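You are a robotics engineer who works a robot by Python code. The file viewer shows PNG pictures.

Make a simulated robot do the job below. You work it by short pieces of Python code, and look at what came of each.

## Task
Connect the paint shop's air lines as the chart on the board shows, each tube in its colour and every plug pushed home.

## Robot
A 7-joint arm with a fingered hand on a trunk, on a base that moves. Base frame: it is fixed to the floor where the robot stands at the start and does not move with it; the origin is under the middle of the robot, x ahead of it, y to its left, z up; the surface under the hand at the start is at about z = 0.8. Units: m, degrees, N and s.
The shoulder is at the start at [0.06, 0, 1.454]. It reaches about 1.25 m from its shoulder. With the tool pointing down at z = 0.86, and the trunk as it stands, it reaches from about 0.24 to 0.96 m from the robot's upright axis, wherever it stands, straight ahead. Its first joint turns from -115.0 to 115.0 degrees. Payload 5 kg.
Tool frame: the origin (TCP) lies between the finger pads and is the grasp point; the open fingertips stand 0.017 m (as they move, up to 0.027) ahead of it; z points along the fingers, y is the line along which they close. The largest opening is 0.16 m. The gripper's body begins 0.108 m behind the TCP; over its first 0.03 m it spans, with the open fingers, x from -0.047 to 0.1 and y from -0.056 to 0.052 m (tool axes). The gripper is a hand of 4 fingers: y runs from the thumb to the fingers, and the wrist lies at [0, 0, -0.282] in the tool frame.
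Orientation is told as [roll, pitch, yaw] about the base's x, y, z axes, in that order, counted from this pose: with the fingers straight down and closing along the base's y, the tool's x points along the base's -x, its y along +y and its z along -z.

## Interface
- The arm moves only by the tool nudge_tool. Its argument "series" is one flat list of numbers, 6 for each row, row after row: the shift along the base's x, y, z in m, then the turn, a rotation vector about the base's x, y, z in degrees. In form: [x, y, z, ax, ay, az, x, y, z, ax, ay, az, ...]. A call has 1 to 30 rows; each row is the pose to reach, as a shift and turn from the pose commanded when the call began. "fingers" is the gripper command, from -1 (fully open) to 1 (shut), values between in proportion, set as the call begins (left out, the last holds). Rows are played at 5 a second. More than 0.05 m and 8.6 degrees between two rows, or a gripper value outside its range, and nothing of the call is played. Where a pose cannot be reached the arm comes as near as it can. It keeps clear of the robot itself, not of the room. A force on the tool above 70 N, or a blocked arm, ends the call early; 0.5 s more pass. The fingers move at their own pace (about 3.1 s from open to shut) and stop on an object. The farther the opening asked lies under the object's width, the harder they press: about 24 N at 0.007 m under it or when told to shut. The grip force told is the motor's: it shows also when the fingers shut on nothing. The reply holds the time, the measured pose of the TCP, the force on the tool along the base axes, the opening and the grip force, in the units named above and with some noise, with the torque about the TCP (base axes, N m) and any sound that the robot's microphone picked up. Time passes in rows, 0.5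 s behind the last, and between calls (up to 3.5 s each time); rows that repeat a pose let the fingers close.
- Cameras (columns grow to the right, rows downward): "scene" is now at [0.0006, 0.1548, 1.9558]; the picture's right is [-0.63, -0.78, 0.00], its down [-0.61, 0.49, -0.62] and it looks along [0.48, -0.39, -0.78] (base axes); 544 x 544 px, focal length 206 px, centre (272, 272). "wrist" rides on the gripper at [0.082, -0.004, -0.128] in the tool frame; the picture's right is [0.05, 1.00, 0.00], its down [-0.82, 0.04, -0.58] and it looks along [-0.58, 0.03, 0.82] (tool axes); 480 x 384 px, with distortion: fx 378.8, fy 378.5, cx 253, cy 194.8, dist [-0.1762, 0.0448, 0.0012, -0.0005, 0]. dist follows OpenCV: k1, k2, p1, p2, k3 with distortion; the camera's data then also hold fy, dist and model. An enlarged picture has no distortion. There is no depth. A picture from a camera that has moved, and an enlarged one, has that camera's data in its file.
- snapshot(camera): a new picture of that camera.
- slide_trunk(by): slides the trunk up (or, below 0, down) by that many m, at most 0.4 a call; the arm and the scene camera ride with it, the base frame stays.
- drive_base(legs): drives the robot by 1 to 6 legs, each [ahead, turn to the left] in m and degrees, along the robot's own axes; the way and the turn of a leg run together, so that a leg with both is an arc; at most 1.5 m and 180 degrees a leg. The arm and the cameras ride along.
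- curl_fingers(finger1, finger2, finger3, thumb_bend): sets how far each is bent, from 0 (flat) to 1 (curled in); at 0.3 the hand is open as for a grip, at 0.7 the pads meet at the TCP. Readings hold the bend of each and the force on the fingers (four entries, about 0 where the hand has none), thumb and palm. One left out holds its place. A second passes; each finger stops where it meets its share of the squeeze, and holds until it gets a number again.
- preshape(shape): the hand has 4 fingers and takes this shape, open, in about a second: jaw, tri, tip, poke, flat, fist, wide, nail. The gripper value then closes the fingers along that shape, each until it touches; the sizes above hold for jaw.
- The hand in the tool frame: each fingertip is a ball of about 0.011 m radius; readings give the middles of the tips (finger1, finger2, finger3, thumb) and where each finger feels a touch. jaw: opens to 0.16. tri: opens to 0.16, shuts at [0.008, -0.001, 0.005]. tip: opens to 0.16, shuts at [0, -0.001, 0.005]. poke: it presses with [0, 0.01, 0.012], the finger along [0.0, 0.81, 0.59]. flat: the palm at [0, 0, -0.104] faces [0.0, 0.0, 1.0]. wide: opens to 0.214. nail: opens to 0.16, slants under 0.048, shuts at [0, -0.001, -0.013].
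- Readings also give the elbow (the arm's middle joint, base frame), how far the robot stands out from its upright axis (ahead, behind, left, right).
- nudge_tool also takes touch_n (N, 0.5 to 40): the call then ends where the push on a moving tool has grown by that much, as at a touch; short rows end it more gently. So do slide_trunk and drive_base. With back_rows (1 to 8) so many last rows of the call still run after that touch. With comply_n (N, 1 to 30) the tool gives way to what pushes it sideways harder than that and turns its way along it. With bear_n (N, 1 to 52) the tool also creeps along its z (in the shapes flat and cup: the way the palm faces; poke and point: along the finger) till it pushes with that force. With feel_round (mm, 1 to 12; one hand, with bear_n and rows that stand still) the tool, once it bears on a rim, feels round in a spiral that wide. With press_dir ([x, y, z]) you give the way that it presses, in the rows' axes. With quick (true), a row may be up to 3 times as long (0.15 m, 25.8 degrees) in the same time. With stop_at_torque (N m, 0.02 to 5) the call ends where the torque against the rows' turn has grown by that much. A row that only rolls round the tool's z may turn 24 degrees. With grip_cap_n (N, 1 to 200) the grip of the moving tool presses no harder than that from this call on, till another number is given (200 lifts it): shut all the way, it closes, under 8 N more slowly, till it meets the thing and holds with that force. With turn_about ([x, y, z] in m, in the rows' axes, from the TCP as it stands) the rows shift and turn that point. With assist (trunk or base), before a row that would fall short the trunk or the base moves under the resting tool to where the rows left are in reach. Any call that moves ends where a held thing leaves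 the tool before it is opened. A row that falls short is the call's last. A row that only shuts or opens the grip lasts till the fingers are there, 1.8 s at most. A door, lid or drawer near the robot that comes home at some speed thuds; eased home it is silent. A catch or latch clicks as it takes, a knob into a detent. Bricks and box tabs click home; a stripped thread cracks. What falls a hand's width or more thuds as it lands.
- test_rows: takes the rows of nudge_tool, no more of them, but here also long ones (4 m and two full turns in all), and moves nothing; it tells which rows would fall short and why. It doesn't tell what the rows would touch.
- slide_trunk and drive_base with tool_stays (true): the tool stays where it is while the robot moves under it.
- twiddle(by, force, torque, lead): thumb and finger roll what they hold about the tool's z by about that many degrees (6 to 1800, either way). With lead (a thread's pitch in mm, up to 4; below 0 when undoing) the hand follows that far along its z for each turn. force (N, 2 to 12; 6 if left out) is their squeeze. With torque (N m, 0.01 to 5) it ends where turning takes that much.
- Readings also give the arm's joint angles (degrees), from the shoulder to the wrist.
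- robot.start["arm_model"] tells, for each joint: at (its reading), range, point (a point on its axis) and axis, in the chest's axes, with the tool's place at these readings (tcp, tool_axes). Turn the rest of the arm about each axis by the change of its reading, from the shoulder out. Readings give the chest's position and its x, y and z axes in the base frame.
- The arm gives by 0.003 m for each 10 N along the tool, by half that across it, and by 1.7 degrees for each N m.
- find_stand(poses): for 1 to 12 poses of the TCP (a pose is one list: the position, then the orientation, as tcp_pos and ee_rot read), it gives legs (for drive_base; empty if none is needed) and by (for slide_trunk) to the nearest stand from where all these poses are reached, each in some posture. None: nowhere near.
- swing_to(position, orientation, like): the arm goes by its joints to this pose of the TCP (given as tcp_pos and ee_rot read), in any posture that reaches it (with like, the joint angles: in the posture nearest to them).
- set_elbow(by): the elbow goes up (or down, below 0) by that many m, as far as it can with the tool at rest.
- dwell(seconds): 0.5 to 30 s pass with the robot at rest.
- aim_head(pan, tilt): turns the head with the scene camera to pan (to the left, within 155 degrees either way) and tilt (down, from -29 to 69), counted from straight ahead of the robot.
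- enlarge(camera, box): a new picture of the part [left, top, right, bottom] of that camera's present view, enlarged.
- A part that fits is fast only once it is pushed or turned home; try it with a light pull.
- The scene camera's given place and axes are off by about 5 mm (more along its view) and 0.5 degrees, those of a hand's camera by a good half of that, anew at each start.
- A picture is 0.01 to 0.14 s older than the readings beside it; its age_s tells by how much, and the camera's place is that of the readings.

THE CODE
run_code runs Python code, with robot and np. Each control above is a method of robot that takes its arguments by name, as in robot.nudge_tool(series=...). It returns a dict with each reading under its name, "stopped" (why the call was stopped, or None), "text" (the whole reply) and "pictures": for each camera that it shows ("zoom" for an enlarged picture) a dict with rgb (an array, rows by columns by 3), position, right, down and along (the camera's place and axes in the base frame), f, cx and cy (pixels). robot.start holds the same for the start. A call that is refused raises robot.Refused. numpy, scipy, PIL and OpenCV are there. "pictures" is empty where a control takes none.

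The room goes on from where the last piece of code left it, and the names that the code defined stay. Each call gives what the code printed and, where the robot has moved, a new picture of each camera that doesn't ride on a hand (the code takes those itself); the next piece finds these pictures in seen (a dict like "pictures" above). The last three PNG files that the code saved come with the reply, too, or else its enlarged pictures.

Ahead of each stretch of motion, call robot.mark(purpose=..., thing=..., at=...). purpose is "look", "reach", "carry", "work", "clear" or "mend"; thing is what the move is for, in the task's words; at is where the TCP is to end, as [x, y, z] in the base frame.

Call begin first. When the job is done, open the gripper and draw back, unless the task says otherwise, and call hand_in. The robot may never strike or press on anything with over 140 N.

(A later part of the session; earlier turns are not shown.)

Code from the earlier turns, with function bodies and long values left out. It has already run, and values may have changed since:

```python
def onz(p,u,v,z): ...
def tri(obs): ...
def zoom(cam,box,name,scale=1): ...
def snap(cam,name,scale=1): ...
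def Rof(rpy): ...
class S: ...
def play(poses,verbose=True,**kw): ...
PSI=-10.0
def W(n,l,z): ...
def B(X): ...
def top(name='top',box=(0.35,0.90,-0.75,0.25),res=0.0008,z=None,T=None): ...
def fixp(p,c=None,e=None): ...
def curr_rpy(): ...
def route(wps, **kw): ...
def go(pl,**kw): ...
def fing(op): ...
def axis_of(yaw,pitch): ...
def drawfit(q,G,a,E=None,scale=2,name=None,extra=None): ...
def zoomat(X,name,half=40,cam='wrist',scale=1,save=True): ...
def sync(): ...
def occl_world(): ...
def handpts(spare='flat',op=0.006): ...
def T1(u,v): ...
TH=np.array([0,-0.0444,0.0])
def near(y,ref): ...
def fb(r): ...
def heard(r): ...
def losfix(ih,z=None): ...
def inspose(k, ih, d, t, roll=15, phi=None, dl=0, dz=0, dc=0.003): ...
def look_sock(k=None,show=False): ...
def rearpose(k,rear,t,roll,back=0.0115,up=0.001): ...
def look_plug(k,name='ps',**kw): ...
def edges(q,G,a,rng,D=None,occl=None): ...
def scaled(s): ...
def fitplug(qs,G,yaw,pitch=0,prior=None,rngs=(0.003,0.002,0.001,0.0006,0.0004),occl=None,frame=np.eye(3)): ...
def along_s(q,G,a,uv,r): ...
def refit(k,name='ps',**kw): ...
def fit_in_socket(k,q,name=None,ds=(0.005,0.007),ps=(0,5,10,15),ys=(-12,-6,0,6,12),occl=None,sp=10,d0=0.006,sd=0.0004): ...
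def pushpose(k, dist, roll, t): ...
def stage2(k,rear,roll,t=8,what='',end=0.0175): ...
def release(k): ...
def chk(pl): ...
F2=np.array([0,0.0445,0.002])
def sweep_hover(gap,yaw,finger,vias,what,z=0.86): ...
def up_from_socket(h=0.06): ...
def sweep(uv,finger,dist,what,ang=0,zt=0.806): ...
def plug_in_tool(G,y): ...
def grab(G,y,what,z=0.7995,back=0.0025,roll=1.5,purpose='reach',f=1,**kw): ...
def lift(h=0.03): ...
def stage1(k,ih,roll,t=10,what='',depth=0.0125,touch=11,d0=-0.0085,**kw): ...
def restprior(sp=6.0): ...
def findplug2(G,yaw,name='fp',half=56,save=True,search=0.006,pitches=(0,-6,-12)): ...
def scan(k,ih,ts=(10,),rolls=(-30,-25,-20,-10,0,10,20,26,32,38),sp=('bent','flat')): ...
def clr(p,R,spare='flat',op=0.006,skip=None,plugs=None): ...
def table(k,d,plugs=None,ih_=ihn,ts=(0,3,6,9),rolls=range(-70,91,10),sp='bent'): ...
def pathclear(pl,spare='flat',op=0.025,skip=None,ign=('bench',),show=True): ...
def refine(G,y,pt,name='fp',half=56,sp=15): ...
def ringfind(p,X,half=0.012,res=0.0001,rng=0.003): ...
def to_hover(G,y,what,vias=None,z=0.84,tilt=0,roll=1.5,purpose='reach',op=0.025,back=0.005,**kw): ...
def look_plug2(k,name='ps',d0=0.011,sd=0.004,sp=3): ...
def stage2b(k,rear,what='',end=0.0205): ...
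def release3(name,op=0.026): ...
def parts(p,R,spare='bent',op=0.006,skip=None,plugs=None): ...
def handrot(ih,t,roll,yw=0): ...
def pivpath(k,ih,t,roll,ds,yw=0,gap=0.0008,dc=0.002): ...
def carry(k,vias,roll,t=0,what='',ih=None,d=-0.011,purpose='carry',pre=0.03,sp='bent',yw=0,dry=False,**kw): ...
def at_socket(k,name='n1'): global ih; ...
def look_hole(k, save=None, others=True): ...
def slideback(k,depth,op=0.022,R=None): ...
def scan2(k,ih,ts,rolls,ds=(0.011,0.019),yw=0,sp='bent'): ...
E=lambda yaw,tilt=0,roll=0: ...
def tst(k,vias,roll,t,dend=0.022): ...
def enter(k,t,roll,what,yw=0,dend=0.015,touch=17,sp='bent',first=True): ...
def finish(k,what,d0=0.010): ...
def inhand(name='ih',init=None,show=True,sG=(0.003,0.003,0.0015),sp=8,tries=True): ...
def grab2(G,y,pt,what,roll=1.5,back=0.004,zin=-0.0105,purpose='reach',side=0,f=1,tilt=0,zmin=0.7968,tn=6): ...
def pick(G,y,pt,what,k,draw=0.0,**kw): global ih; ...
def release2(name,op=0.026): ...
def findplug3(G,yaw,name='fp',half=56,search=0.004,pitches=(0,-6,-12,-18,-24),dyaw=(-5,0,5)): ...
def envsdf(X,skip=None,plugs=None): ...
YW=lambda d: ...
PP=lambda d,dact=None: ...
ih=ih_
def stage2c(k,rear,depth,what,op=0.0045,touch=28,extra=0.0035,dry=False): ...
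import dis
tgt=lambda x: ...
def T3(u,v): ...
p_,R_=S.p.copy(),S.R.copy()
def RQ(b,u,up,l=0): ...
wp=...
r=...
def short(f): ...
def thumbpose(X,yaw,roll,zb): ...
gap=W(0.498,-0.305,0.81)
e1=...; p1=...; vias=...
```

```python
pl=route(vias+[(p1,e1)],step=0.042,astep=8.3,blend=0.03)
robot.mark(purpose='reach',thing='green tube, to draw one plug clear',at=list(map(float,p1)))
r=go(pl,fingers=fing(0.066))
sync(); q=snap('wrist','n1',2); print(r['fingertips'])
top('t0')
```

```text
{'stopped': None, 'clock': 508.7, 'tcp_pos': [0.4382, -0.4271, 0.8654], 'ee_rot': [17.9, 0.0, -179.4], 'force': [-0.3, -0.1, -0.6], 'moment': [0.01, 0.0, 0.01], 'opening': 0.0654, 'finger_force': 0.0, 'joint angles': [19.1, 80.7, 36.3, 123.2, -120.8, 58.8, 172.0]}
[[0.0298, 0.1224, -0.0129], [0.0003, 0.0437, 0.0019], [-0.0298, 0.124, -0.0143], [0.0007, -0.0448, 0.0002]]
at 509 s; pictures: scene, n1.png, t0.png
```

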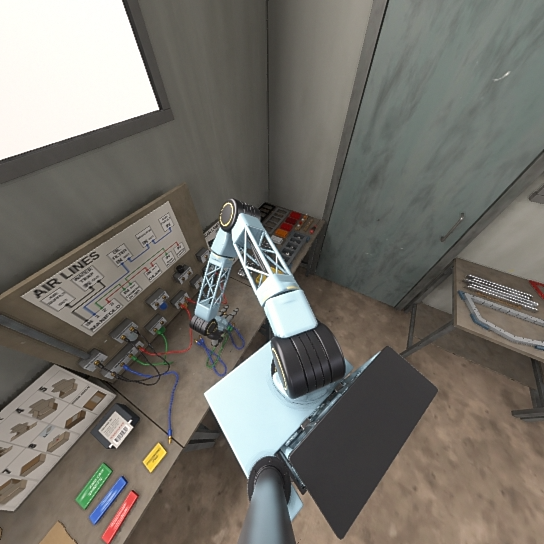

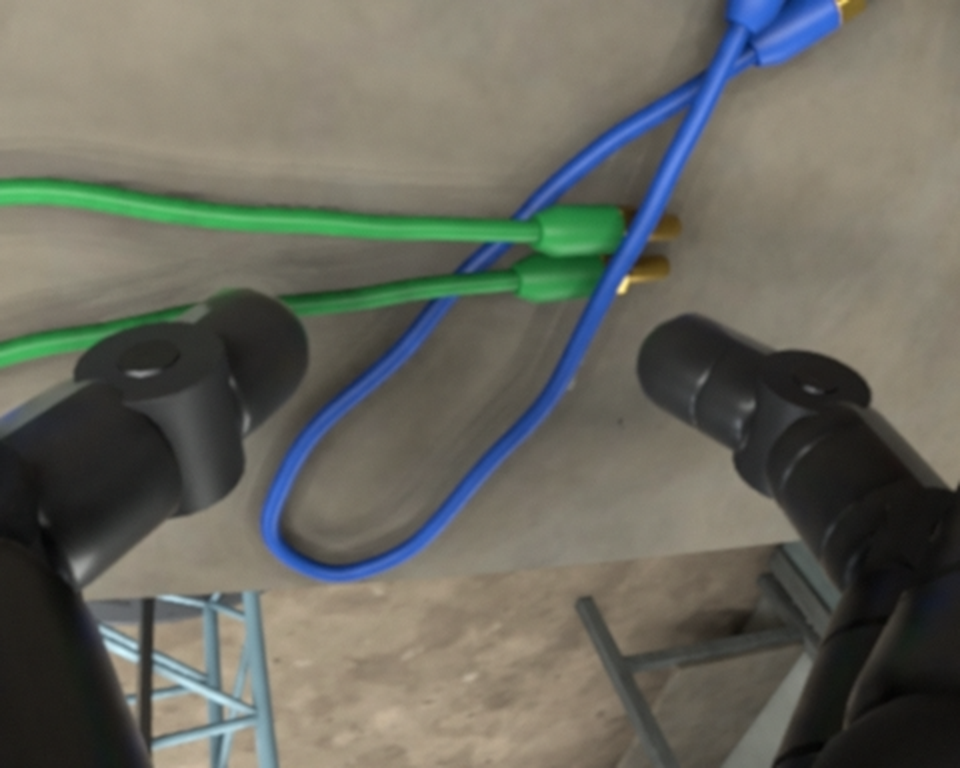

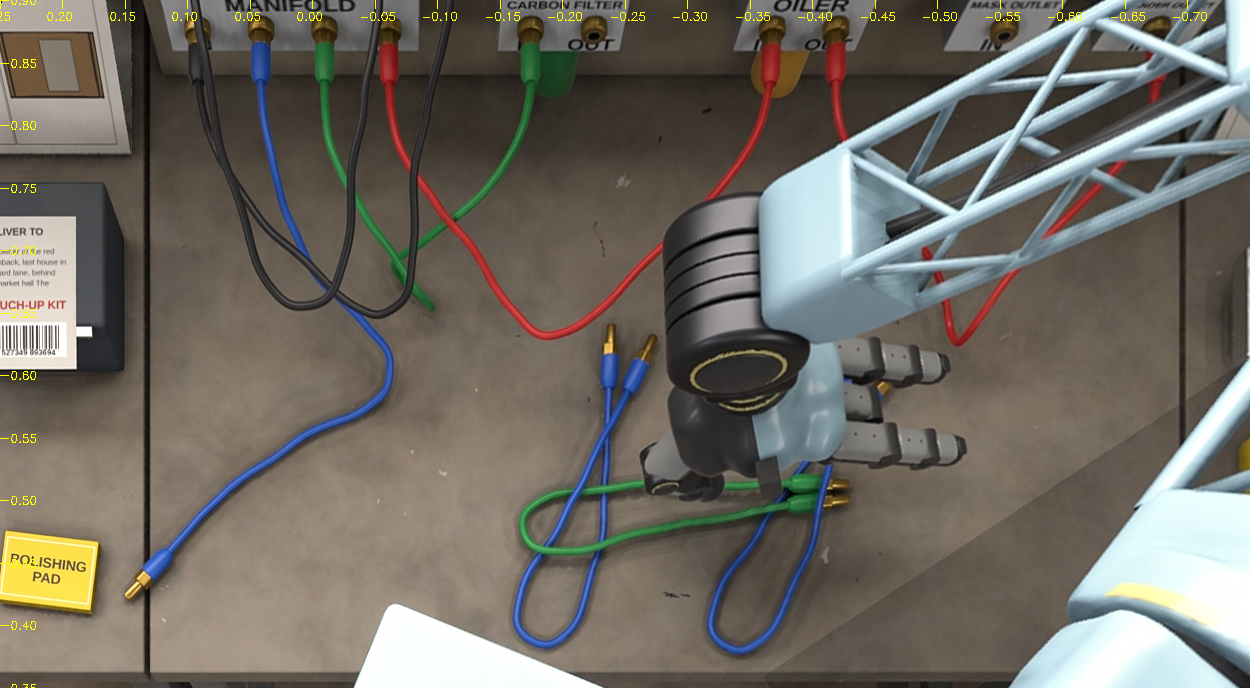

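```python
base=fixp(sync())
for z in (0.805,0.812,0.82):
    print(z,[B(onz(base,u/2,v/2,z))[:2].round(4).tolist() for u,v in [(200,212),(300,220),(400,228),(190,315),(300,304),(400,292),(580,230),(560,277)]])
hp=handpts('flat',0.066)
print(type(hp), np.array(hp[0]).shape if isinstance(hp,tuple) else len(hp))
print(hp if len(str(hp))<3000 else str(hp)[:3000])
```

```text
0.805 [[0.506, -0.2954], [0.5056, -0.3194], [0.5054, -0.345], [0.4777, -0.2935], [0.482, -0.3214], [0.4869, -0.3478], [0.5094, -0.396], [0.4945, -0.3939]]
0.812 [[0.5087, -0.2954], [0.5083, -0.3185], [0.5081, -0.3431], [0.4816, -0.2936], [0.4857, -0.3205], [0.4904, -0.3459], [0.5121, -0.3922], [0.4977, -0.3901]]
0.82 [[0.5119, -0.2955], [0.5115, -0.3175], [0.5113, -0.341], [0.486, -0.2938], [0.4899, -0.3194], [0.4944, -0.3436], [0.5151, -0.3878], [0.5014, -0.3858]]
<class 'tuple'> (146, 3)
(array([[ 0.    ,  0.0415, -0.012 ],
       [ 0.    ,  0.0456, -0.013 ],
       [ 0.    ,  0.0497, -0.014 ],
       [ 0.    ,  0.0538, -0.015 ],
       [ 0.    ,  0.0578, -0.016 ],
       [ 0.    ,  0.0619, -0.017 ],
       [ 0.    ,  0.066 , -0.018 ],
       [ 0.    ,  0.066 , -0.018 ],
       [ 0.    ,  0.0673, -0.0238],
       [ 0.    ,  0.0687, -0.0297],
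       [ 0.    ,  0.07  , -0.0355],
       [ 0.    ,  0.0713, -0.0413],
       [ 0.    ,  0.0727, -0.0472],
       [ 0.    ,  0.074 , -0.053 ],
       [ 0.    ,  0.074 , -0.053 ],
       [ 0.    ,  0.0683, -0.0615],
       [ 0.    ,  0.0627, -0.07  ],
       [ 0.    ,  0.057 , -0.0785],
       [ 0.    ,  0.0513, -0.087 ],
       [ 0.    ,  0.0457, -0.0955],
       [ 0.    ,  0.04  , -0.104 ],
       [ 0.    , -0.047 , -0.0138],
       [ 0.    , -0.0512, -0.0143],
       [ 0.    , -0.0553, -0.0149],
       [ 0.    , -0.0595, -0.0154],
       [ 0.    , -0.0637, -0.0159],
       [ 0.    , -0.0678, -0.0165],
       [ 0.    , -0.072 , -0.017 ],
       [ 0.    , -0.072 , -0.017 ],
       [ 0.    , -0.0747, -0.0218],
       [ 0.    , -0.0773, -0.0267],
       [ 0.    , -0.08  , -0.0315],
       [ 0.    , -0.0827, -0.0363],
       [ 0.    , -0.0853, -0.0412],
       [ 0.    , -0.088 , -0.046 ],
       [ 0.    , -0.088 , -0.046 ],
       [ 0.    , -0.0803, -0.0557],
       [ 0.    , -0.0727, -0.0653],
       [ 0.    , -0.065 , -0.075 ],
       [ 0.    , -0.0573, -0.0847],
       [ 0.    , -0.0497, -0.0943],
       [ 0.    , -0.042 , -0.104 ],
       [ 0.03  ,  0.125 , -0.015 ],
       [ 0.03  ,  0.122 , -0.018 ],
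       [ 0.03  ,  0.119 , -0.021 ],
       [ 0.03  ,  0.116 , -0.024 ],
       [ 0.03  ,  0.113 , -0.027 ],
       [ 0.03  ,  0.11  , -0.03  ],
       [ 0.03  ,  0.107 , -0.033 ],
       [ 0.03  ,  0.107 , -0.033 ],
       [ 0.03  ,  0.1023, -0.0377],
       [ 0.03  ,  0.0977, -0.0423],
       [ 0.03  ,  0.093 , -0.047 ],
       [ 0.03  ,  0.0883, -0.0517],
       [ 0.03  ,  0.0837, -0.0563],
       [ 0.03  ,  0.079 , -0.061 ],
       [ 0.03  ,  0.079 , -0.061 ],
       [ 0.03  ,  0.0725, -0.0682],
       [ 0.03  ,  0.066 , -0.0753],
       [ 0.03  ,  0.0595, -0.0825],
       [ 0.03  ,  0.053 , -0.0897],
       [ 0.03  ,  0.0465, -0.0968],
       [ 0.03  ,  0.04  , -0.104 ],
       [-0.03  ,  0.125 , -0.015 ],
       [-0.03  ,  0.122 , -0.018 ],
       [-0.03  ,  0.119 , -0.021 ],
       [-0.03  ,  0.116 , -0.024 ],
       [-0.03  ,  0.113 , -0.027 ],
       [-0.03  ,  0.11  , -0.03  ],
       [-0.03  ,  0.107 , -0.033 ],
       [-0.03  ,  0.107 , -0.033 ],
       [-0.03  ,  0.1023, -0.0377],
       [-0.03  ,  0.0977, -0.0423],
       [-0.03  ,  0.093 , -0.047 ],
       [-0.03  ,  0.0883, -0.0517],
       [-0.03  ,  0.0837, -0.0563],
       [-0.03  ,  0.079 , -0.061 ],
       [-0.03  ,  0.079 , -0.061 ],
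       [-0.03  ,  0.0725, -0.0682],
       [-0.03  ,  0.066 , -0.0753],
       [-0.03  ,  0.0595, -0.0825],
       [-0.03  ,  0.053 , -0.0897],
       [-0.03  ,  0.0465, -0.0968],
       [-0.
at 509 s; pictures: none, as the robot has not moved
```

```python
sync()
pa,e=thumbpose(W(0.4965,-0.307,0.81),-170,17,0.8035)
pb,_=thumbpose(W(0.597,-0.320,0.81),-170,17,0.8035)
robot.mark(purpose='work',thing='green tube, to draw one plug clear',at=list(map(float,pb)))
pl=route([(pa+np.array([0,0,0.02]),e),(pa,e),(pb,e)],step=0.012,blend=0.003)
r=go(pl,verbose=False); print(fb(r),heard(r))
sync(); q=snap('wrist','n1',2)
top('t0')
```

```text
{'stopped': None, 'tcp_pos': [0.5367, -0.4547, 0.8281], 'force': [-1.6, -0.1, 2.0], 'opening': 0.0658, 'finger_force': 0.0, 'finger forces': [0.0, 0.0, 0.0, 0.0, 2.3, 0.1], 'bend': [0.02, 0.54, 0.02, 0.5], 'touch': [None, None, None, [0.0005, -0.0503, 0.0152]]} None
at 512 s; pictures: scene, n1.png, t0.png
```

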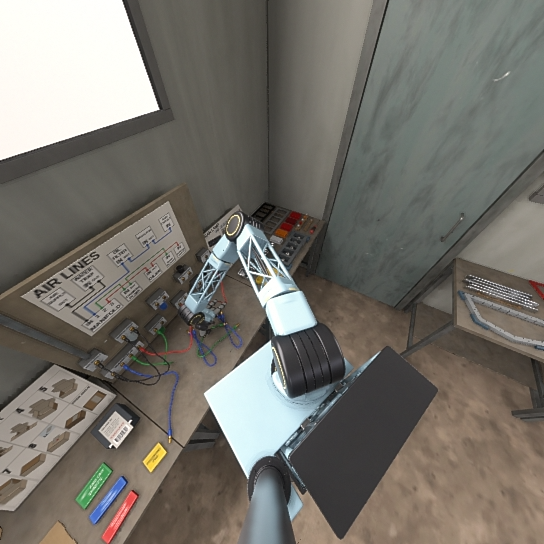

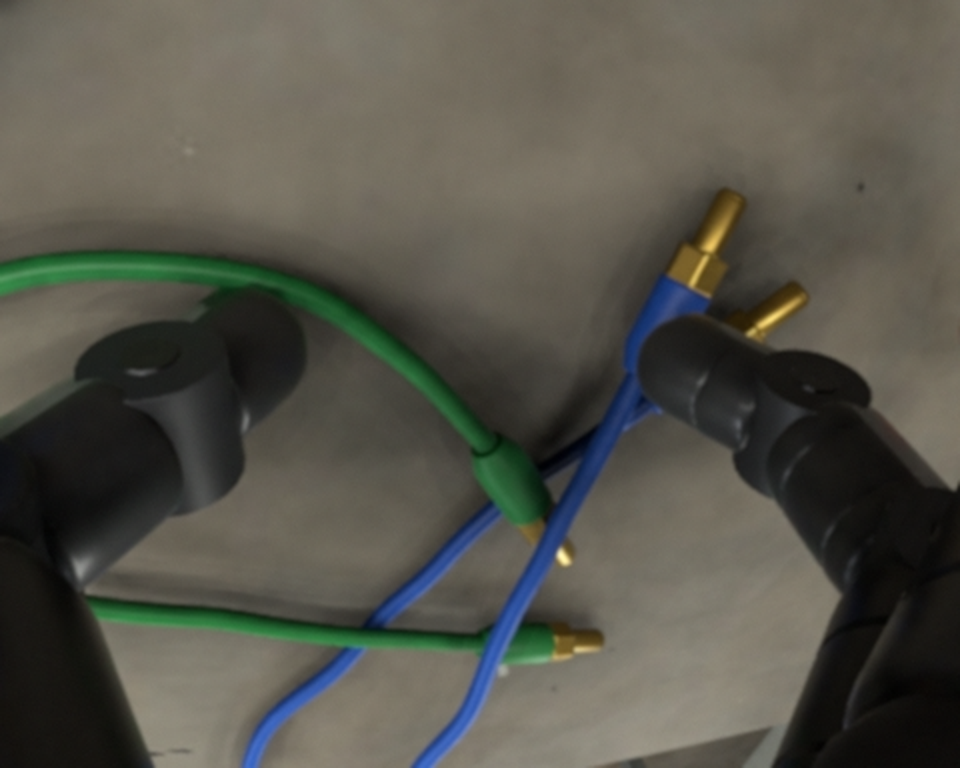

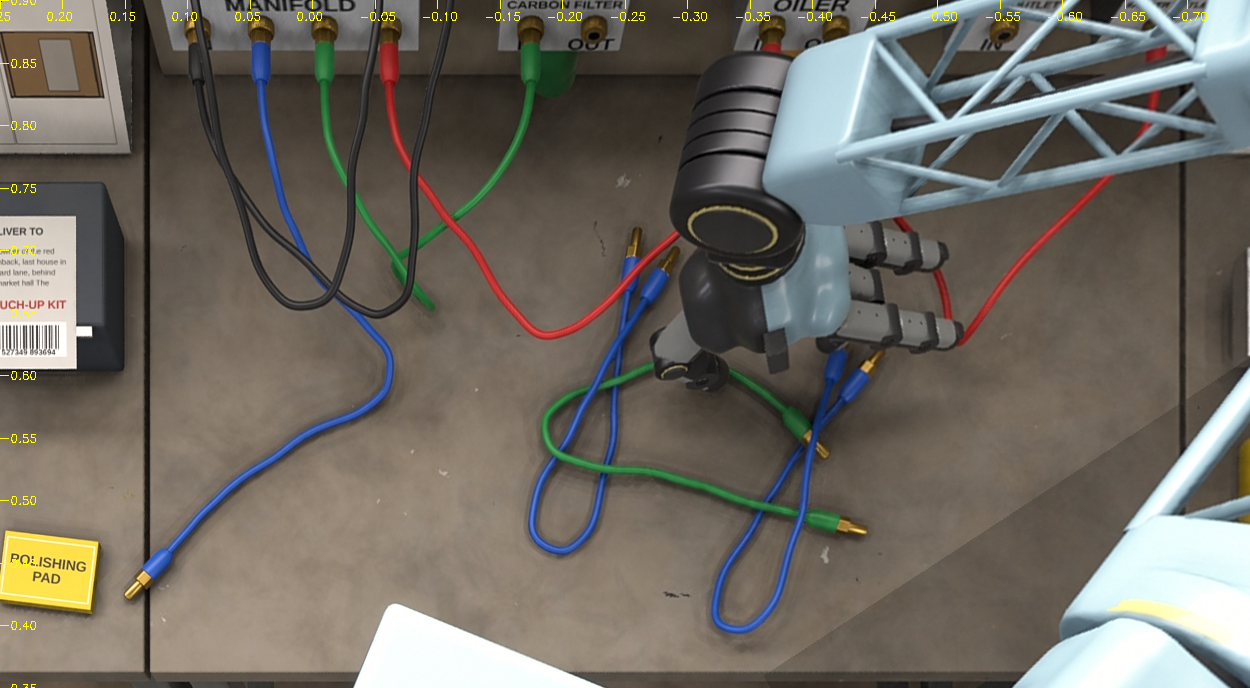

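```python
sync()
pa,e=thumbpose(W(0.550,-0.265,0.81),-170,17,0.8045)
pb,_=thumbpose(W(0.478,-0.130,0.81),-170,17,0.8045)
pl=route([(pa,e),(pb,e)],step=0.014,blend=0.02)
ok=chk(pl); print(ok,len(pl))
if ok:
    robot.mark(purpose='work',thing='green tube, to draw its plugs clear',at=list(map(float,pb)))
    r=go(pl,verbose=False); print(fb(r),heard(r))
    sync(); q=snap('wrist','n1',2)
    top('t0')
```

```text
True 18
{'stopped': None, 'tcp_pos': [0.4494, -0.2523, 0.8302], 'force': [0.8, -3.7, 5.5], 'opening': 0.0651, 'finger_force': 0.0, 'finger forces': [0.0, 0.0, 0.0, 0.0, 0.0, 0.1], 'bend': [0.02, 0.54, 0.02, 0.5], 'touch': None} None
at 516 s; pictures: scene, n1.png, t0.png
```

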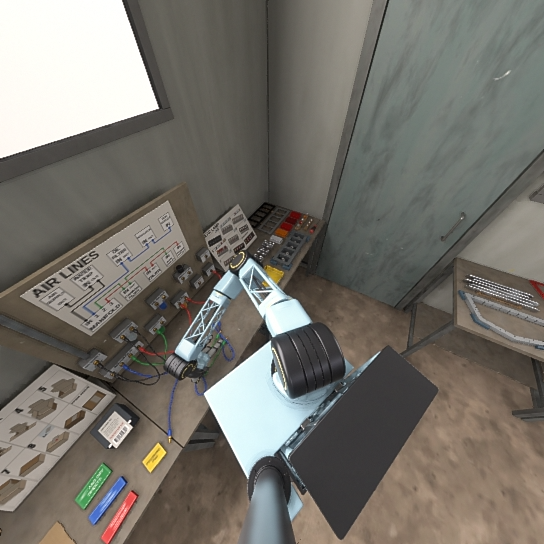

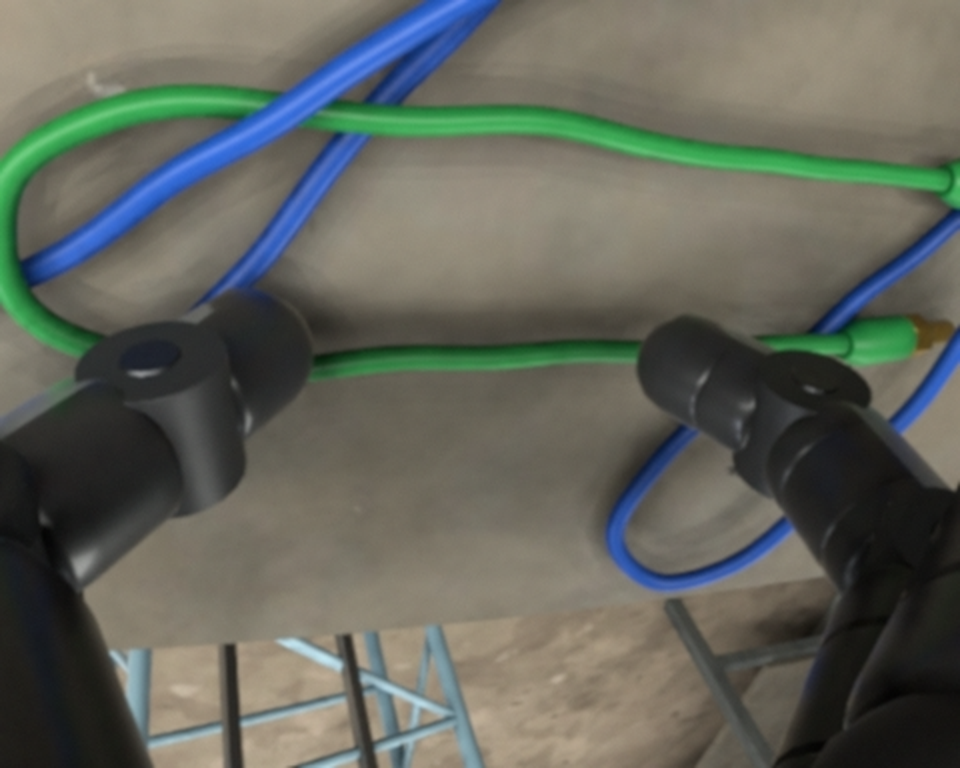

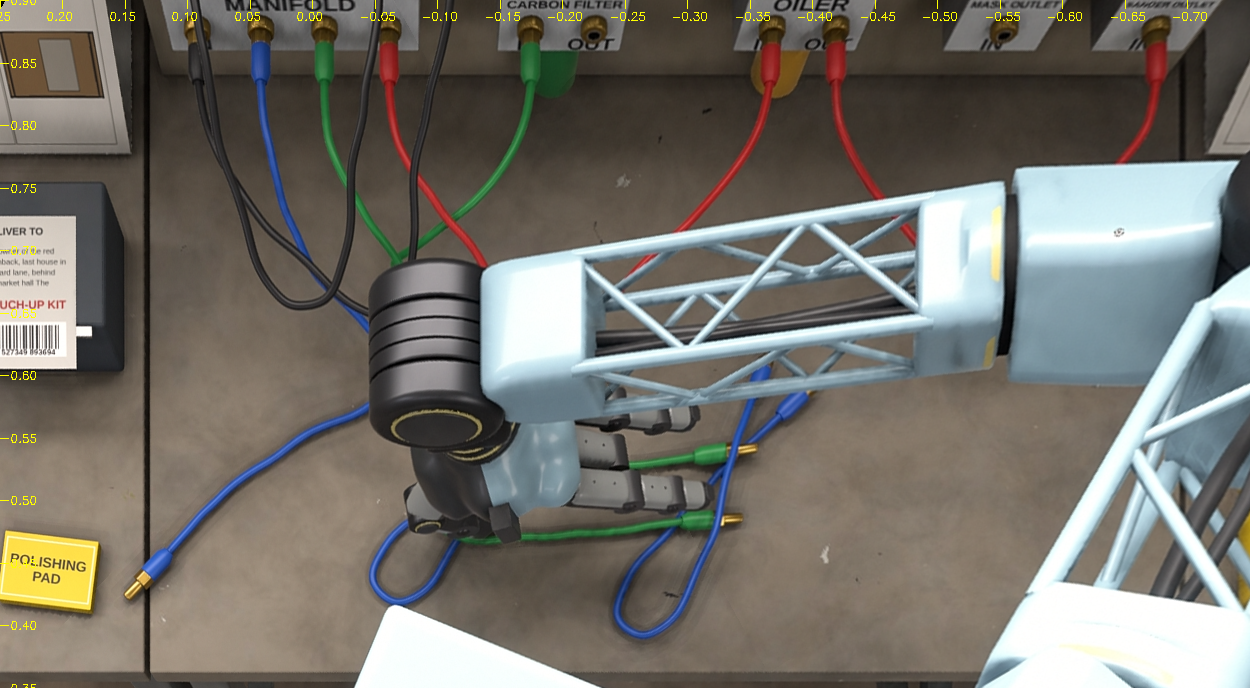

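```python
sync()
G=T3(709,453); y=PSI-88
print(B(G))
vias=[(S.p+np.array([0,0,0.035]),curr_rpy()),(W(0.515,-0.26,0.90),E(-125,0,6))]
to_hover(G,y,'green tube, plug for CARBON FILTER OUT',vias=vias,roll=2)
top('t0')
```

```text
[ 0.5376 -0.3172  0.8072]
clear 161 162 155 136 120 106 94 86 81 73 61 65 73 plugOIL_IN
13 {'stopped': None, 'clock': 519.0, 'tcp_pos': [0.479, -0.3971, 0.8406], 'ee_rot': [2.4, -0.1, -97.1], 'force': [-0.1, -0.4, 1.1], 'moment': [0.01, -0.05, 0.0], 'opening': 0.0251, 'finger_force': 0.0, 'joint angles': [29.5, 86.5, 43.4, 117.3, -115.3, 47.0, 72.5]}
at 519 s; pictures: scene, n1.png, t0.png
```

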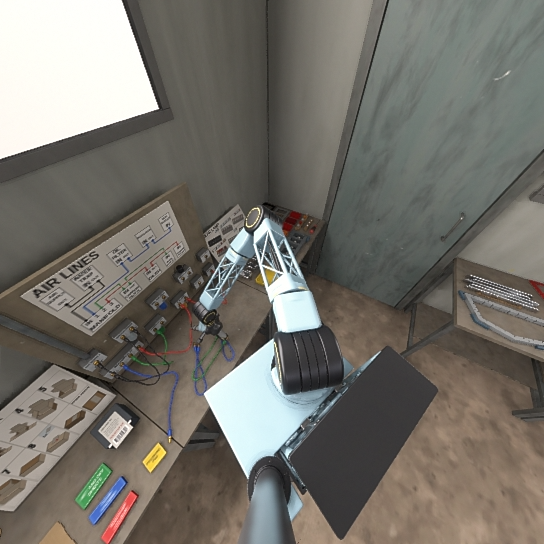

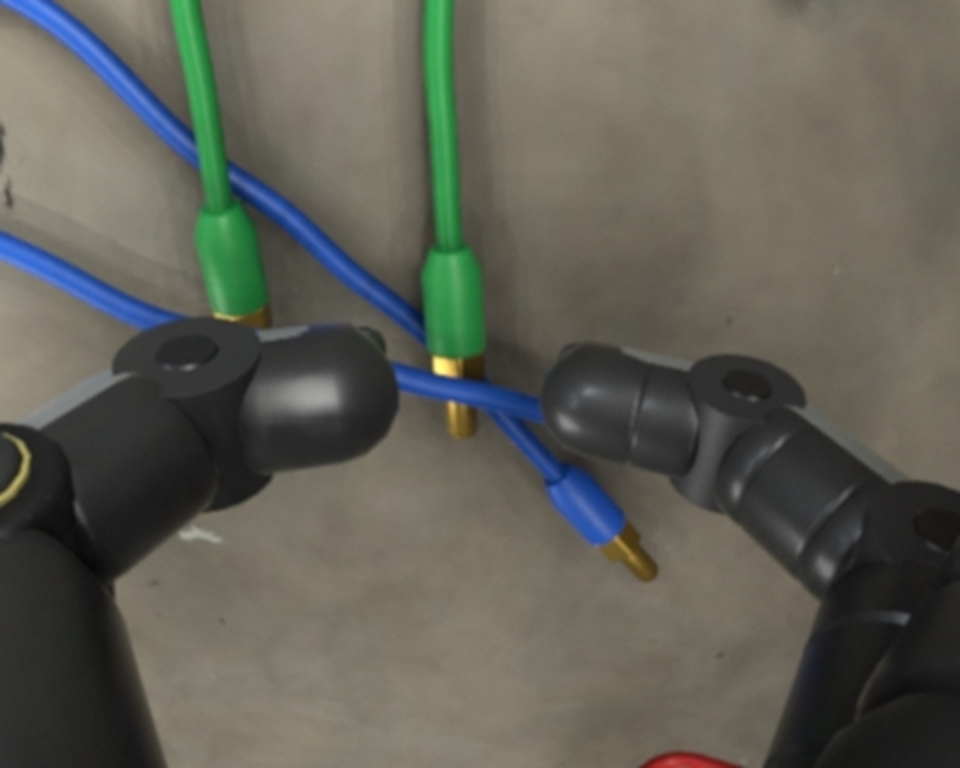

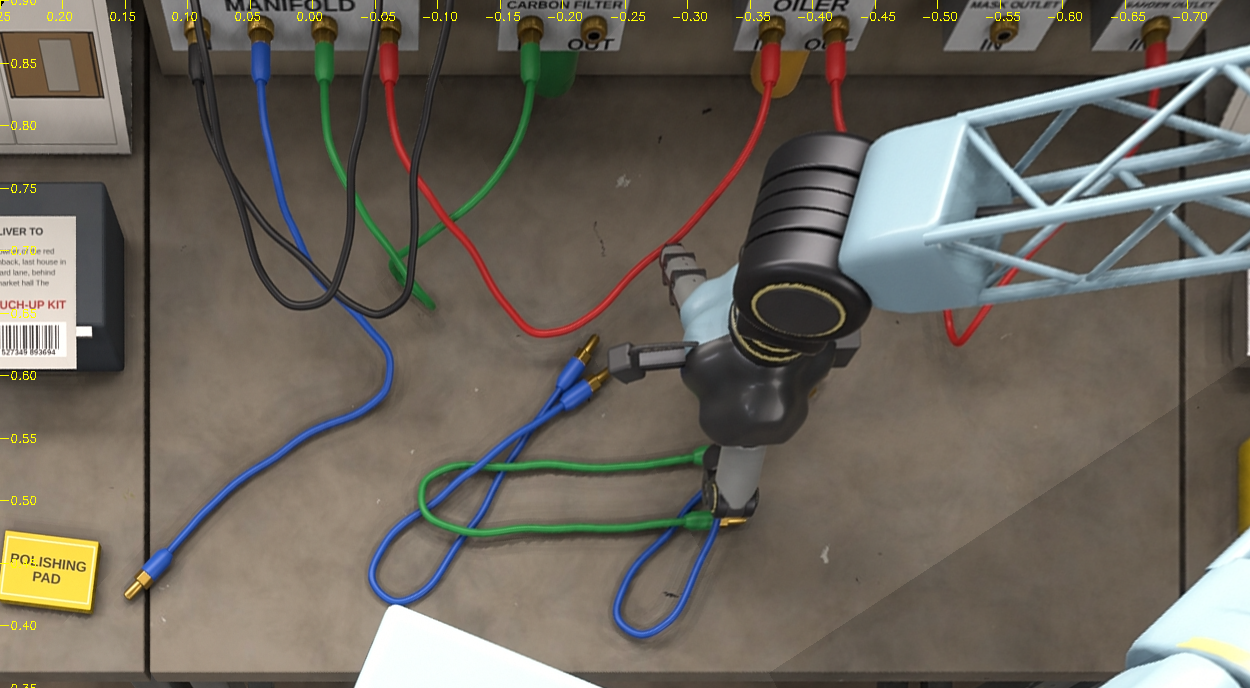

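```python
print(short(refine)); print(short(findplug3)); print(short(restprior)); print(short(fitplug)[:1500])
```

```text
pt sp fixp zoomat G axis_of y pt () 0.008 * + name, half False ('save',) () () ->q; occl_world () ->oc; None ->best; (-0.003, 0, 0.003)  to L5 ->dx; (-0.003, 0, 0.003)  to L4 ->dy_; pt sp B2 <code object <lambda> at 0x7f1abe9c5240, file "code103", line 6>  closure ->pri; fitplug q B1 G axis_of y 0 () dx * + axis_of y 90 + 0 () dy_ * + y pt pri, oc (0.002, 0.0012, 0.0008, 0.0005) ('prior', 'occl', 'rngs') () ->f, f; 4 [] 0 [] 2 [] sum () f 3 [] * ->s; best J s, best 0 [] bool(>) J J s, f B2 ->best; J  J  best 1 []  ->G, y; ->p, inl; ->E; print 'plug' B G () 'yaw %.1f pitch %.1f inl %.2f score %.0f' y PSI - p, inl best 0 [] B4 % () drawfit q, G axis_of y, p () E 0 [] 2 name () G, y p B3 
fixp zoomat G axis_of yaw 0 () 0.008 * + name, half False ('save',) () () ->q; occl_world () ->oc; B0 ->C; G, q 'position' [] - ->v, v; np linalg norm v () /= ->v; pitches   to L10 ->p0; p0 -9 bool(<) J ZPL max 0 np sin np radians p0 () () neg 0.035 * 0.0035 + 0.007 - () + J ZPL np sin np radians p0 () () 0.018 * - ->z; G, v z, G 2 [] - * v 2 [] / + ->Gz; np arange search neg search 1e-06 + 0.002 ()  to L9 ->dx; np arange search neg search 1e-06 + 0.002 ()  to L8 ->dy; dyaw  to L7 ->da; Gz axis_of yaw 0 () dx * + axis_of yaw 90 + 0 () dy * + ->g; C append edges q g axis_of yaw da + p0 () 0.0012 oc ('occl',) () 2 [] sum () g yaw da + p0 B4 () J  J  J   J  C sort <code object <lambda> at 0x7f1abe54e870, file "code152", line 13>  ('key',) () None ->best; C None 10   to L13  ->_; ->g; ->y; ->p0; fitplug q B1 g y p0 restprior 15 () oc (0.002, 0.0012, 0.0008, 0.0005) ('prior', 'occl', 'rngs') () ->f; f 4 [] 0 [] 2 [] sum () f 3 [] * ->s; best J s best 0 [] bool(>) J J s f B2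 ->best; J  best 1 []  ->G; ->y; ->p; ->inl; ->E_; print 'plug' B G () 'yaw %.1f pitch %.1f inl %.2f score %.0f' y PSI - p inl best 0 [] B4 % () best 0 [] S ->fq; drawfit q, G axis_of y p () E_ 0 [] 2 name () G y p B3 
sp sp B1 <code object pri at 0x55653845bed0, file "code90", line 4>  closure ->pri; pri 
qs prior frame Dm E ax npri rng np r_ G, yaw 1000 / pitch 1000 / 0.0 B4 [] ->x; frame B1 <code object <lambda> at 0x7f1abe9c4f10, file "code59", line 6>  closure ->ax; <code object <lambda> at 0x7f1abe9eed30, file "code59", line 6>  ->Dm; 1 prior  J len prior x None 3  0 0 () () J 0 + ->npri; npri B1 <code object loss at 0x7f1abe980b70, file "code59", line 8>  closure ->loss; rngs  to L6 ->rng; qs  q  B0   to L5 ->q; edges q, x None 3  ax x () rng Dm x () occl ()  J   ->q; ->E; Dm E ax prior qs rng B6 <code object res at 0x556537c5de60, file "code59", line 12>  closure ->res; least_squares res, x 0.001 loss 1.5 ('x_scale', 'loss', 'f_scale') () ->r, r; x ->x; J  sum <code object <genexpr> at 0x7f1abe9c5020, file "code59", line 20>  E  () () ->n; np concatenate E  e  B0   to L8 ->e, e; 2 []  J   ->e; () ->ww; np any ww 0.2 > ()  J float np mean np abs r fun None n  ww 0.2 > [] () 2 < () () J 0 ->inl; 1 x 5 [] 10 * + S ->rs; x None 3  x 3 [] 1000 * x 4 [] 1000 * inl E B5    ->q;    ->e;
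at 519 s; pictures: none, as the robot has not moved
```

```python
def freefit(G,yaw,zs=(0.807,0.811,0.815),pitches=(-10,0,10),name='fp',half=56,search=0.004,dyaw=(-5,0,5),sp=15):
    q=fixp(zoomat(G+axis_of(yaw,0)*0.008,name,half,save=False)); oc=occl_world()
    v=G-q['position']; v/=np.linalg.norm(v); out=[]
    for z in zs:
        C=[]
        Gz=G+v*(z-G[2])/v[2]
        for p0 in pitches:
            for dx in np.arange(-search,search+1e-6,0.002):
                for dy in np.arange(-search,search+1e-6,0.002):
                    for da in dyaw:
                        g=Gz+axis_of(yaw,0)*dx+axis_of(yaw+90,0)*dy
                        C.append((edges(q,g,axis_of(yaw+da,p0),0.0012,occl=oc)[2].sum(),g,yaw+da,p0))
        C.sort(key=lambda c:-c[0])
        for _,g,y_,p0 in C[:4]:
            f=fitplug([q],g,y_,p0,prior=lambda G_,yy,pp,p0=p0:[(pp-p0)/sp],occl=oc,rngs=(0.002,0.0012,0.0008,0.0005))
            out.append((f[4][0][2].sum()*f[3],f))
    out.sort(key=lambda c:-c[0])
    for s,f in out[:6]: print('%.0f'%s,B(f[0]),'yaw %.1f pitch %.1f inl %.2f'%(f[1]-PSI,f[2],f[3]))
    f=out[0][1]; drawfit(q,f[0],axis_of(f[1],f[2]),f[4][0],2,name)
    return f[0],f[1],f[2]
base=fixp(sync())
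G0=onz(base,453/2,308/2,0.810); print(B(G0))
G,y,pt=freefit(G0,PSI-87)
```

```text
[ 0.5343 -0.3191  0.81  ]
49 [ 0.5345 -0.3184  0.8109] yaw -83.2 pitch 5.1 inl 0.91
49 [ 0.5345 -0.3185  0.8108] yaw -83.2 pitch 5.1 inl 0.91
49 [ 0.5345 -0.3185  0.8108] yaw -83.2 pitch 5.1 inl 0.91
49 [ 0.5345 -0.3185  0.8108] yaw -83.2 pitch 5.1 inl 0.91
49 [ 0.5345 -0.3185  0.8108] yaw -83.2 pitch 5.1 inl 0.91
49 [ 0.5345 -0.3184  0.8108] yaw -83.2 pitch 5.1 inl 0.91
at 519 s; pictures: fp.png
```

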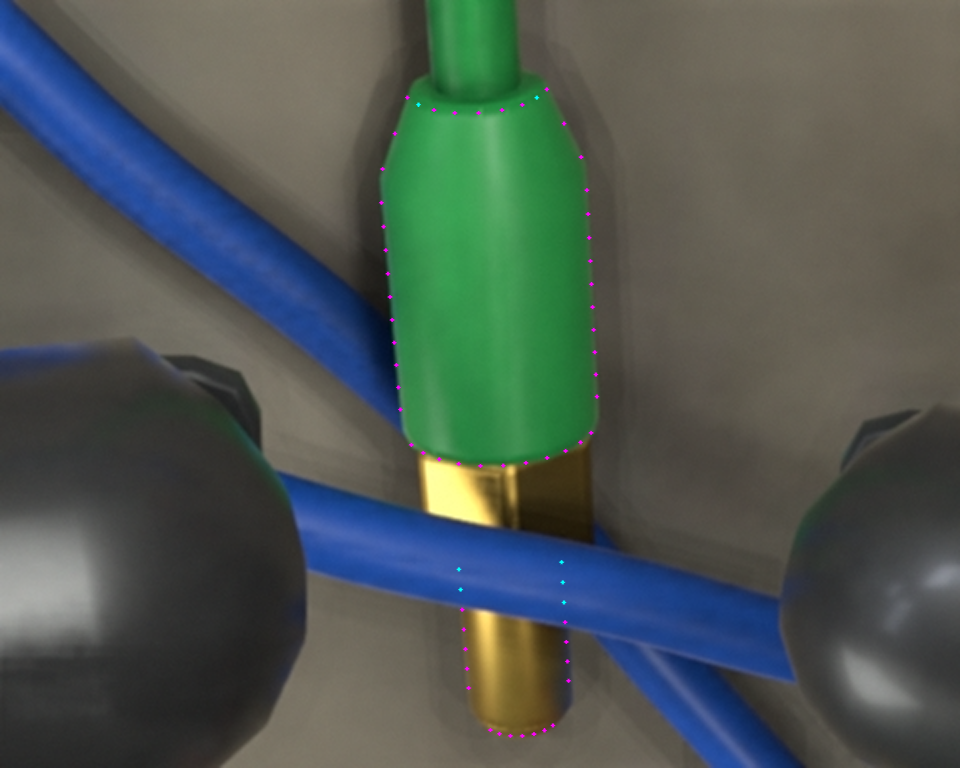

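```python
k='CF_OUT'
ok=pick(G,y,pt,'green tube, plug for CARBON FILTER OUT',k,draw=0.0,tilt=-5,roll=1.5)
print(ok,ih)
top('t0')
```

```text
{'stopped': "stopped in row 6: the force on the tool changed by as much as was asked; the commanded pose now lies on the row's line, as far along as the tool got", 'tcp_pos': [0.477, -0.397, 0.8139], 'force': [-0.5, 0.7, 3.3], 'opening': 0.0251, 'finger_force': 0.0, 'finger forces': [0.0, 0.1, 0.1, 0.1, 0.0, 0.1], 'bend': [0.01, 0.69, 0.02, 0.55], 'touch': None}
plug in tool [-3.4 -4.6  1.3]
too high, not closing
False (array([-0.0047, -0.0023, -0.0125]), np.float64(-1.2583867923563619), np.float64(-12.931821362550203))
at 522 s; pictures: scene, n1.png, t0.png
```

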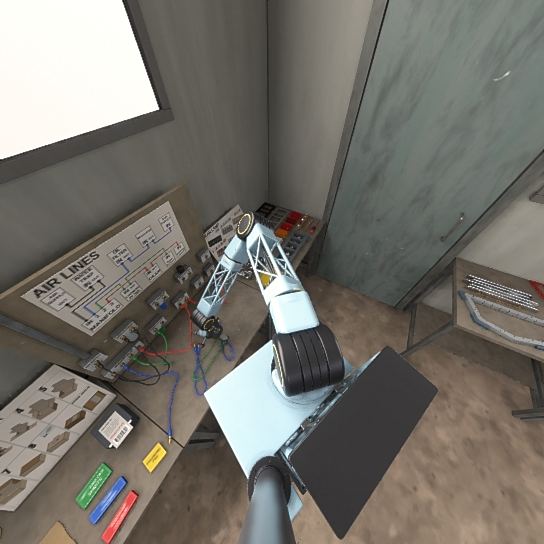

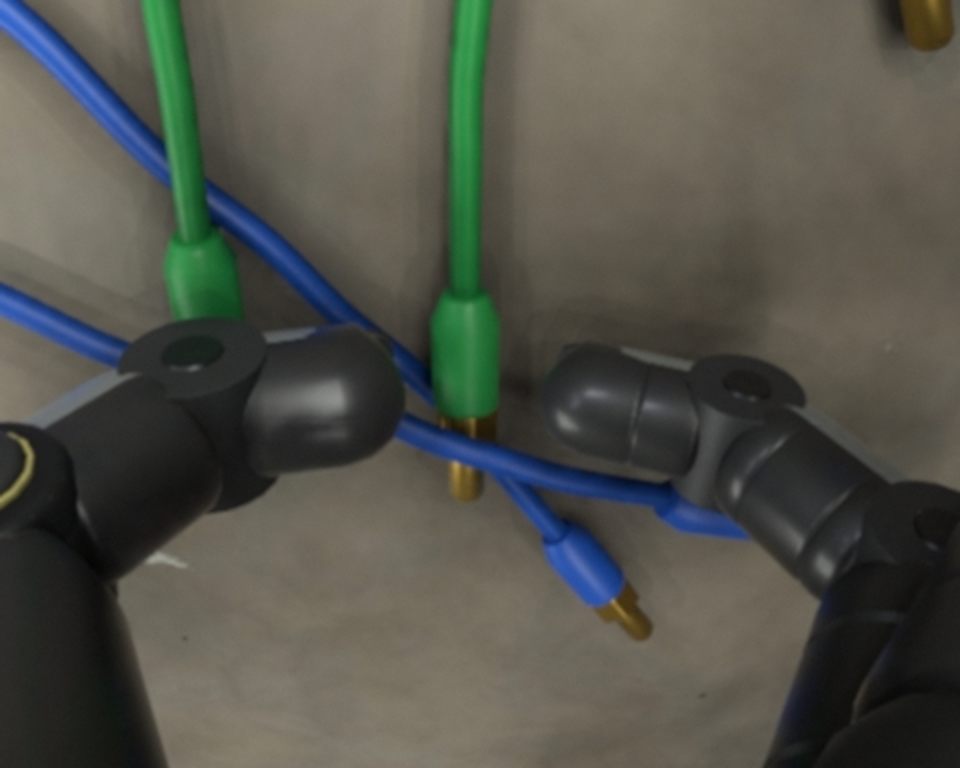

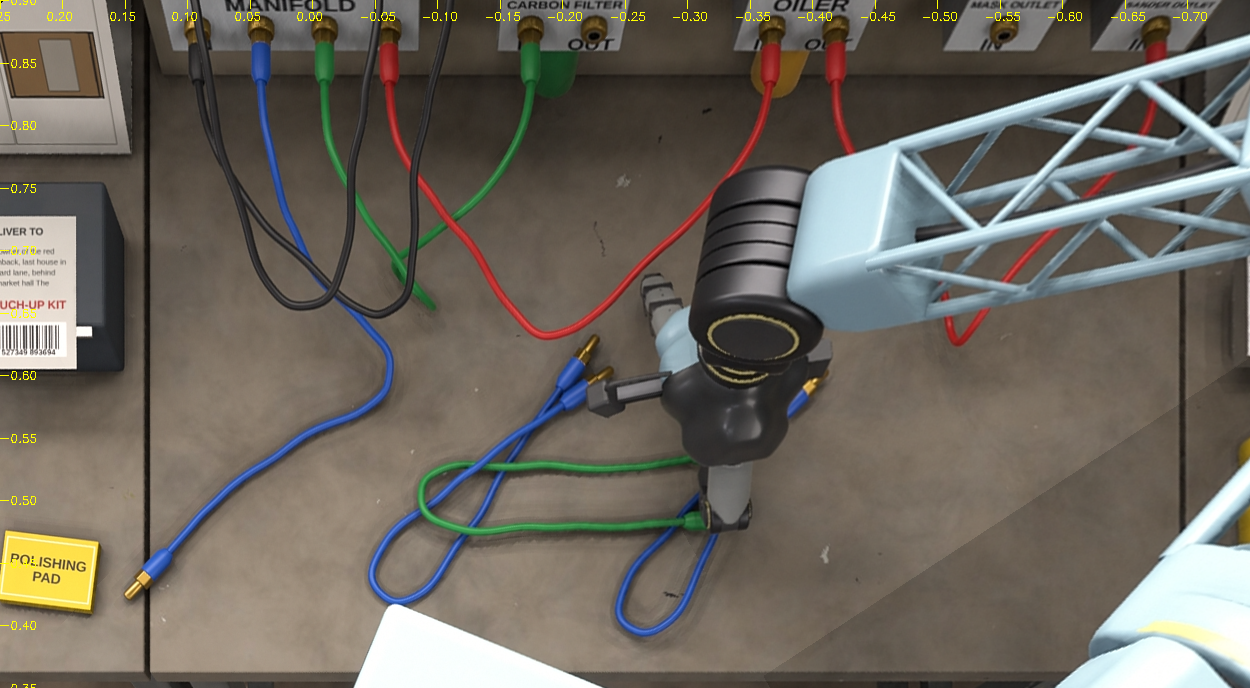

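```python
base0=base
base1=fixp(sync())
def P(b,u,v,z): return B(onz(b,u/2,v/2,z)).round(4).tolist()
print('twin rear',B(tri([(base0,222/2,207/2),(base1,197/2,237/2)])) if False else '', [P(base0,222,207,z) for z in (0.807,0.812,0.816)],[P(base1,197,237,z) for z in (0.807,0.812,0.816)])
print('twin front',[P(base0,241,314,z) for z in (0.807,0.812)])
print('lower',[P(base1,u,v,0.8033) for u,v in [(100,105),(215,205),(300,280),(350,330),(420,385),(505,482),(555,535),(585,570),(640,630)]])
print('upper',[P(base1,u,v,0.817) for u,v in [(10,300),(110,348),(410,430),(470,450),(560,478),(660,495),(740,522)]])
print('upper0',[P(base0,u,v,0.817) for u,v in [(10,245),(160,318),(405,378),(455,390),(535,408)]])
print('tcp',B(S.p),S.last['fingertips'])
print([B(S.p+S.R@np.array(t)).round(4).tolist() for t in S.last['fingertips']])
zoom('wrist',(0,100,240,292),'z1',2)
```

```text
twin rear  [[0.4811, -0.2978, 0.807], [0.4826, -0.2957, 0.812], [0.4839, -0.2941, 0.816]] [[0.4834, -0.2973, 0.807], [0.4851, -0.2943, 0.812], [0.4865, -0.2919, 0.816]]
twin front [[0.4829, -0.3255, 0.807], [0.4844, -0.3225, 0.812]]
lower [[0.4659, -0.2745, 0.8033], [0.4861, -0.2921, 0.8033], [0.5024, -0.3067, 0.8033], [0.5129, -0.3176, 0.8033], [0.5289, -0.3303, 0.8033], [0.5528, -0.3584, 0.8033], [0.5696, -0.3771, 0.8033], [0.5814, -0.3914, 0.8033], [0.6067, -0.4205, 0.8033]]
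upper [[0.4485, -0.3093, 0.817], [0.4672, -0.3184, 0.817], [0.5277, -0.3312, 0.817], [0.5409, -0.3351, 0.817], [0.5618, -0.3409, 0.817], [0.5859, -0.3433, 0.817], [0.6087, -0.3503, 0.817]]
upper0 [[0.4339, -0.3041, 0.817], [0.4666, -0.3216, 0.817], [0.5238, -0.3351, 0.817], [0.5359, -0.3379, 0.817], [0.556, -0.3422, 0.817]]
tcp [ 0.5387 -0.3144  0.8119] [[0.0294, 0.1254, -0.0148], [0.0, 0.0234, -0.012], [-0.0304, 0.1249, -0.0145], [-0.0003, -0.0246, -0.0148]]
[[0.6593, -0.2691, 0.8271], [0.5616, -0.3106, 0.8244], [0.6658, -0.3284, 0.8319], [0.5139, -0.3164, 0.8261]]
Traceback (most recent call last):
  File "code202", line 11, in <module>
    zoom('wrist',(0,100,240,292),'z1',2)
    ~~~~^^^^^^^^^^^^^^^^^^^^^^^^^^^^^^^^
  File "code2", line 30, in zoom
    r=robot.enlarge(camera=cam,box=list(box)); p=r['pictures']['zoom']; P[name]=p
                                                                        ~^^^^^^
TypeError: 'function' object does not support item assignment
at 522 s; pictures: 1392_zoom.png
```

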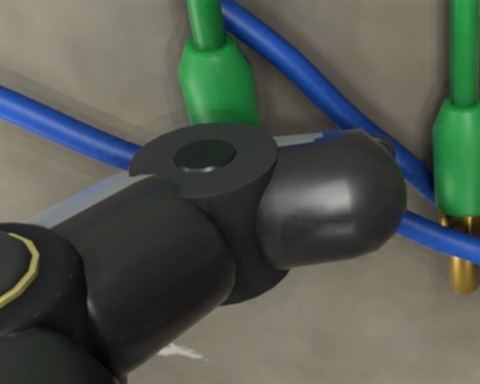

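```python
del P
P={}
sync()
z0=S.p[2]
wps=[(W(0.5445,-0.3135,z0+0.0008),E(-91,-5,1.5)),(W(0.5505,-0.3135,z0-0.001),E(-99,-5,1.5)),(W(0.5515,-0.3135,0.8005),E(-99,-5,1.5))]
pl=route(wps,step=0.004,astep=4,blend=0.002)
print(len(pl))
robot.mark(purpose='mend',thing='green tube, plug for CARBON FILTER OUT',at=list(map(float,wps[-1][0])))
r=go(pl,touch_n=6,verbose=False); print(fb(r))
sync(); snap('wrist','n1',2); print(B(S.p))
```

```text
8
{'stopped': None, 'tcp_pos': [0.4886, -0.4, 0.8009], 'force': [-0.1, 0.1, 1.4], 'opening': 0.0256, 'finger_force': 0.1, 'finger forces': [0.0, 0.0, 0.1, 0.0, 0.2, 0.0], 'bend': [0.01, 0.69, 0.02, 0.55], 'touch': None}
[ 0.5485 -0.3136  0.7991]
at 524 s; pictures: scene, n1.png
```

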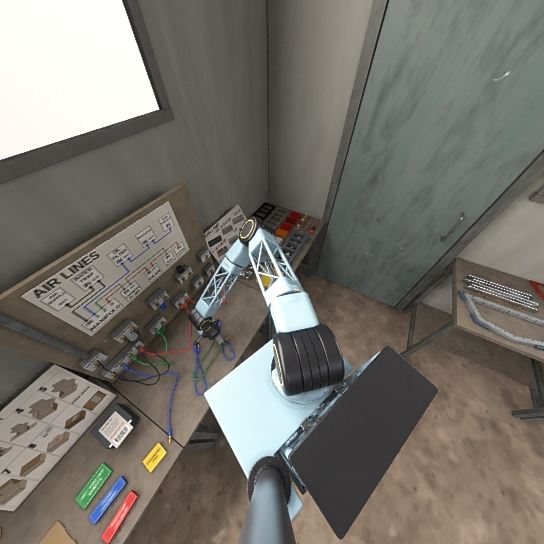

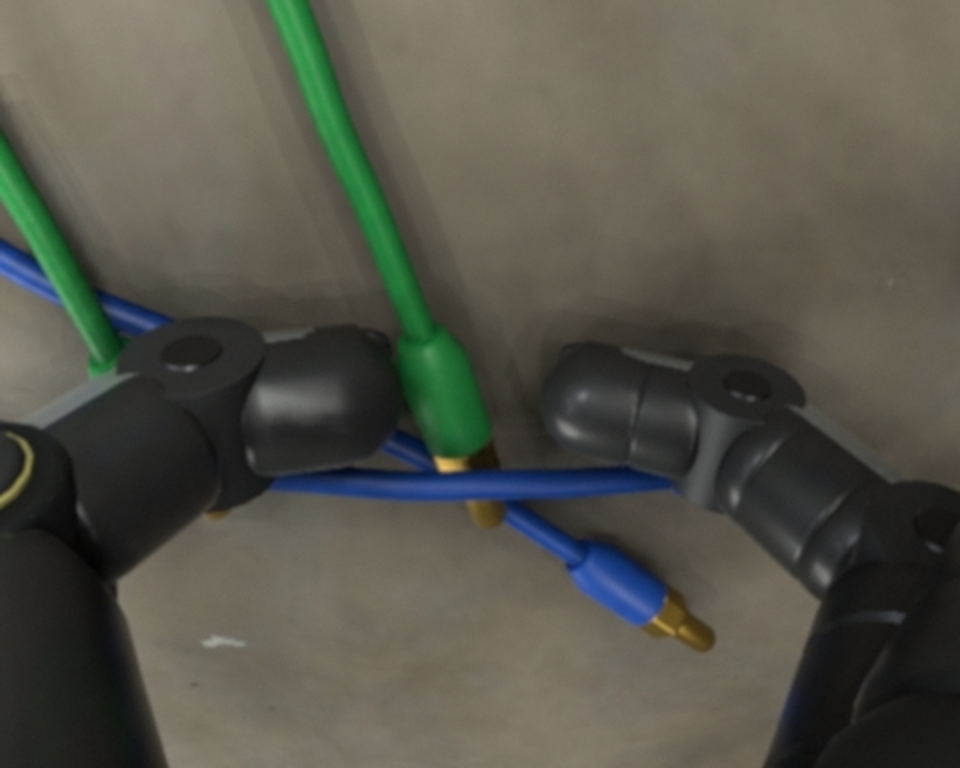

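```python
base=fixp(sync())
G0=onz(base,445/2,400/2,0.810); print(B(G0))
G,y,pt=freefit(G0,PSI-80,pitches=(-6,2,10),half=60)
print('in tool',S.R.T@(G-S.p)*1000, curr_rpy())
```

```text
[ 0.5427 -0.3145  0.81  ]
47 [ 0.5425 -0.3156  0.8079] yaw -82.3 pitch 3.3 inl 0.96
47 [ 0.5425 -0.3156  0.8079] yaw -82.3 pitch 3.3 inl 0.96
47 [ 0.5425 -0.3155  0.8079] yaw -82.3 pitch 3.3 inl 0.96
47 [ 0.5425 -0.3156  0.8079] yaw -82.3 pitch 3.3 inl 0.96
47 [ 0.5425 -0.3155  0.8079] yaw -82.3 pitch 3.3 inl 0.96
47 [ 0.5425 -0.3155  0.8079] yaw -82.3 pitch 3.3 inl 0.96
in tool [-3.6944 -5.3403 -8.5827] [   1.6616   -5.2379 -108.8634]
at 524 s; pictures: fp.png
```

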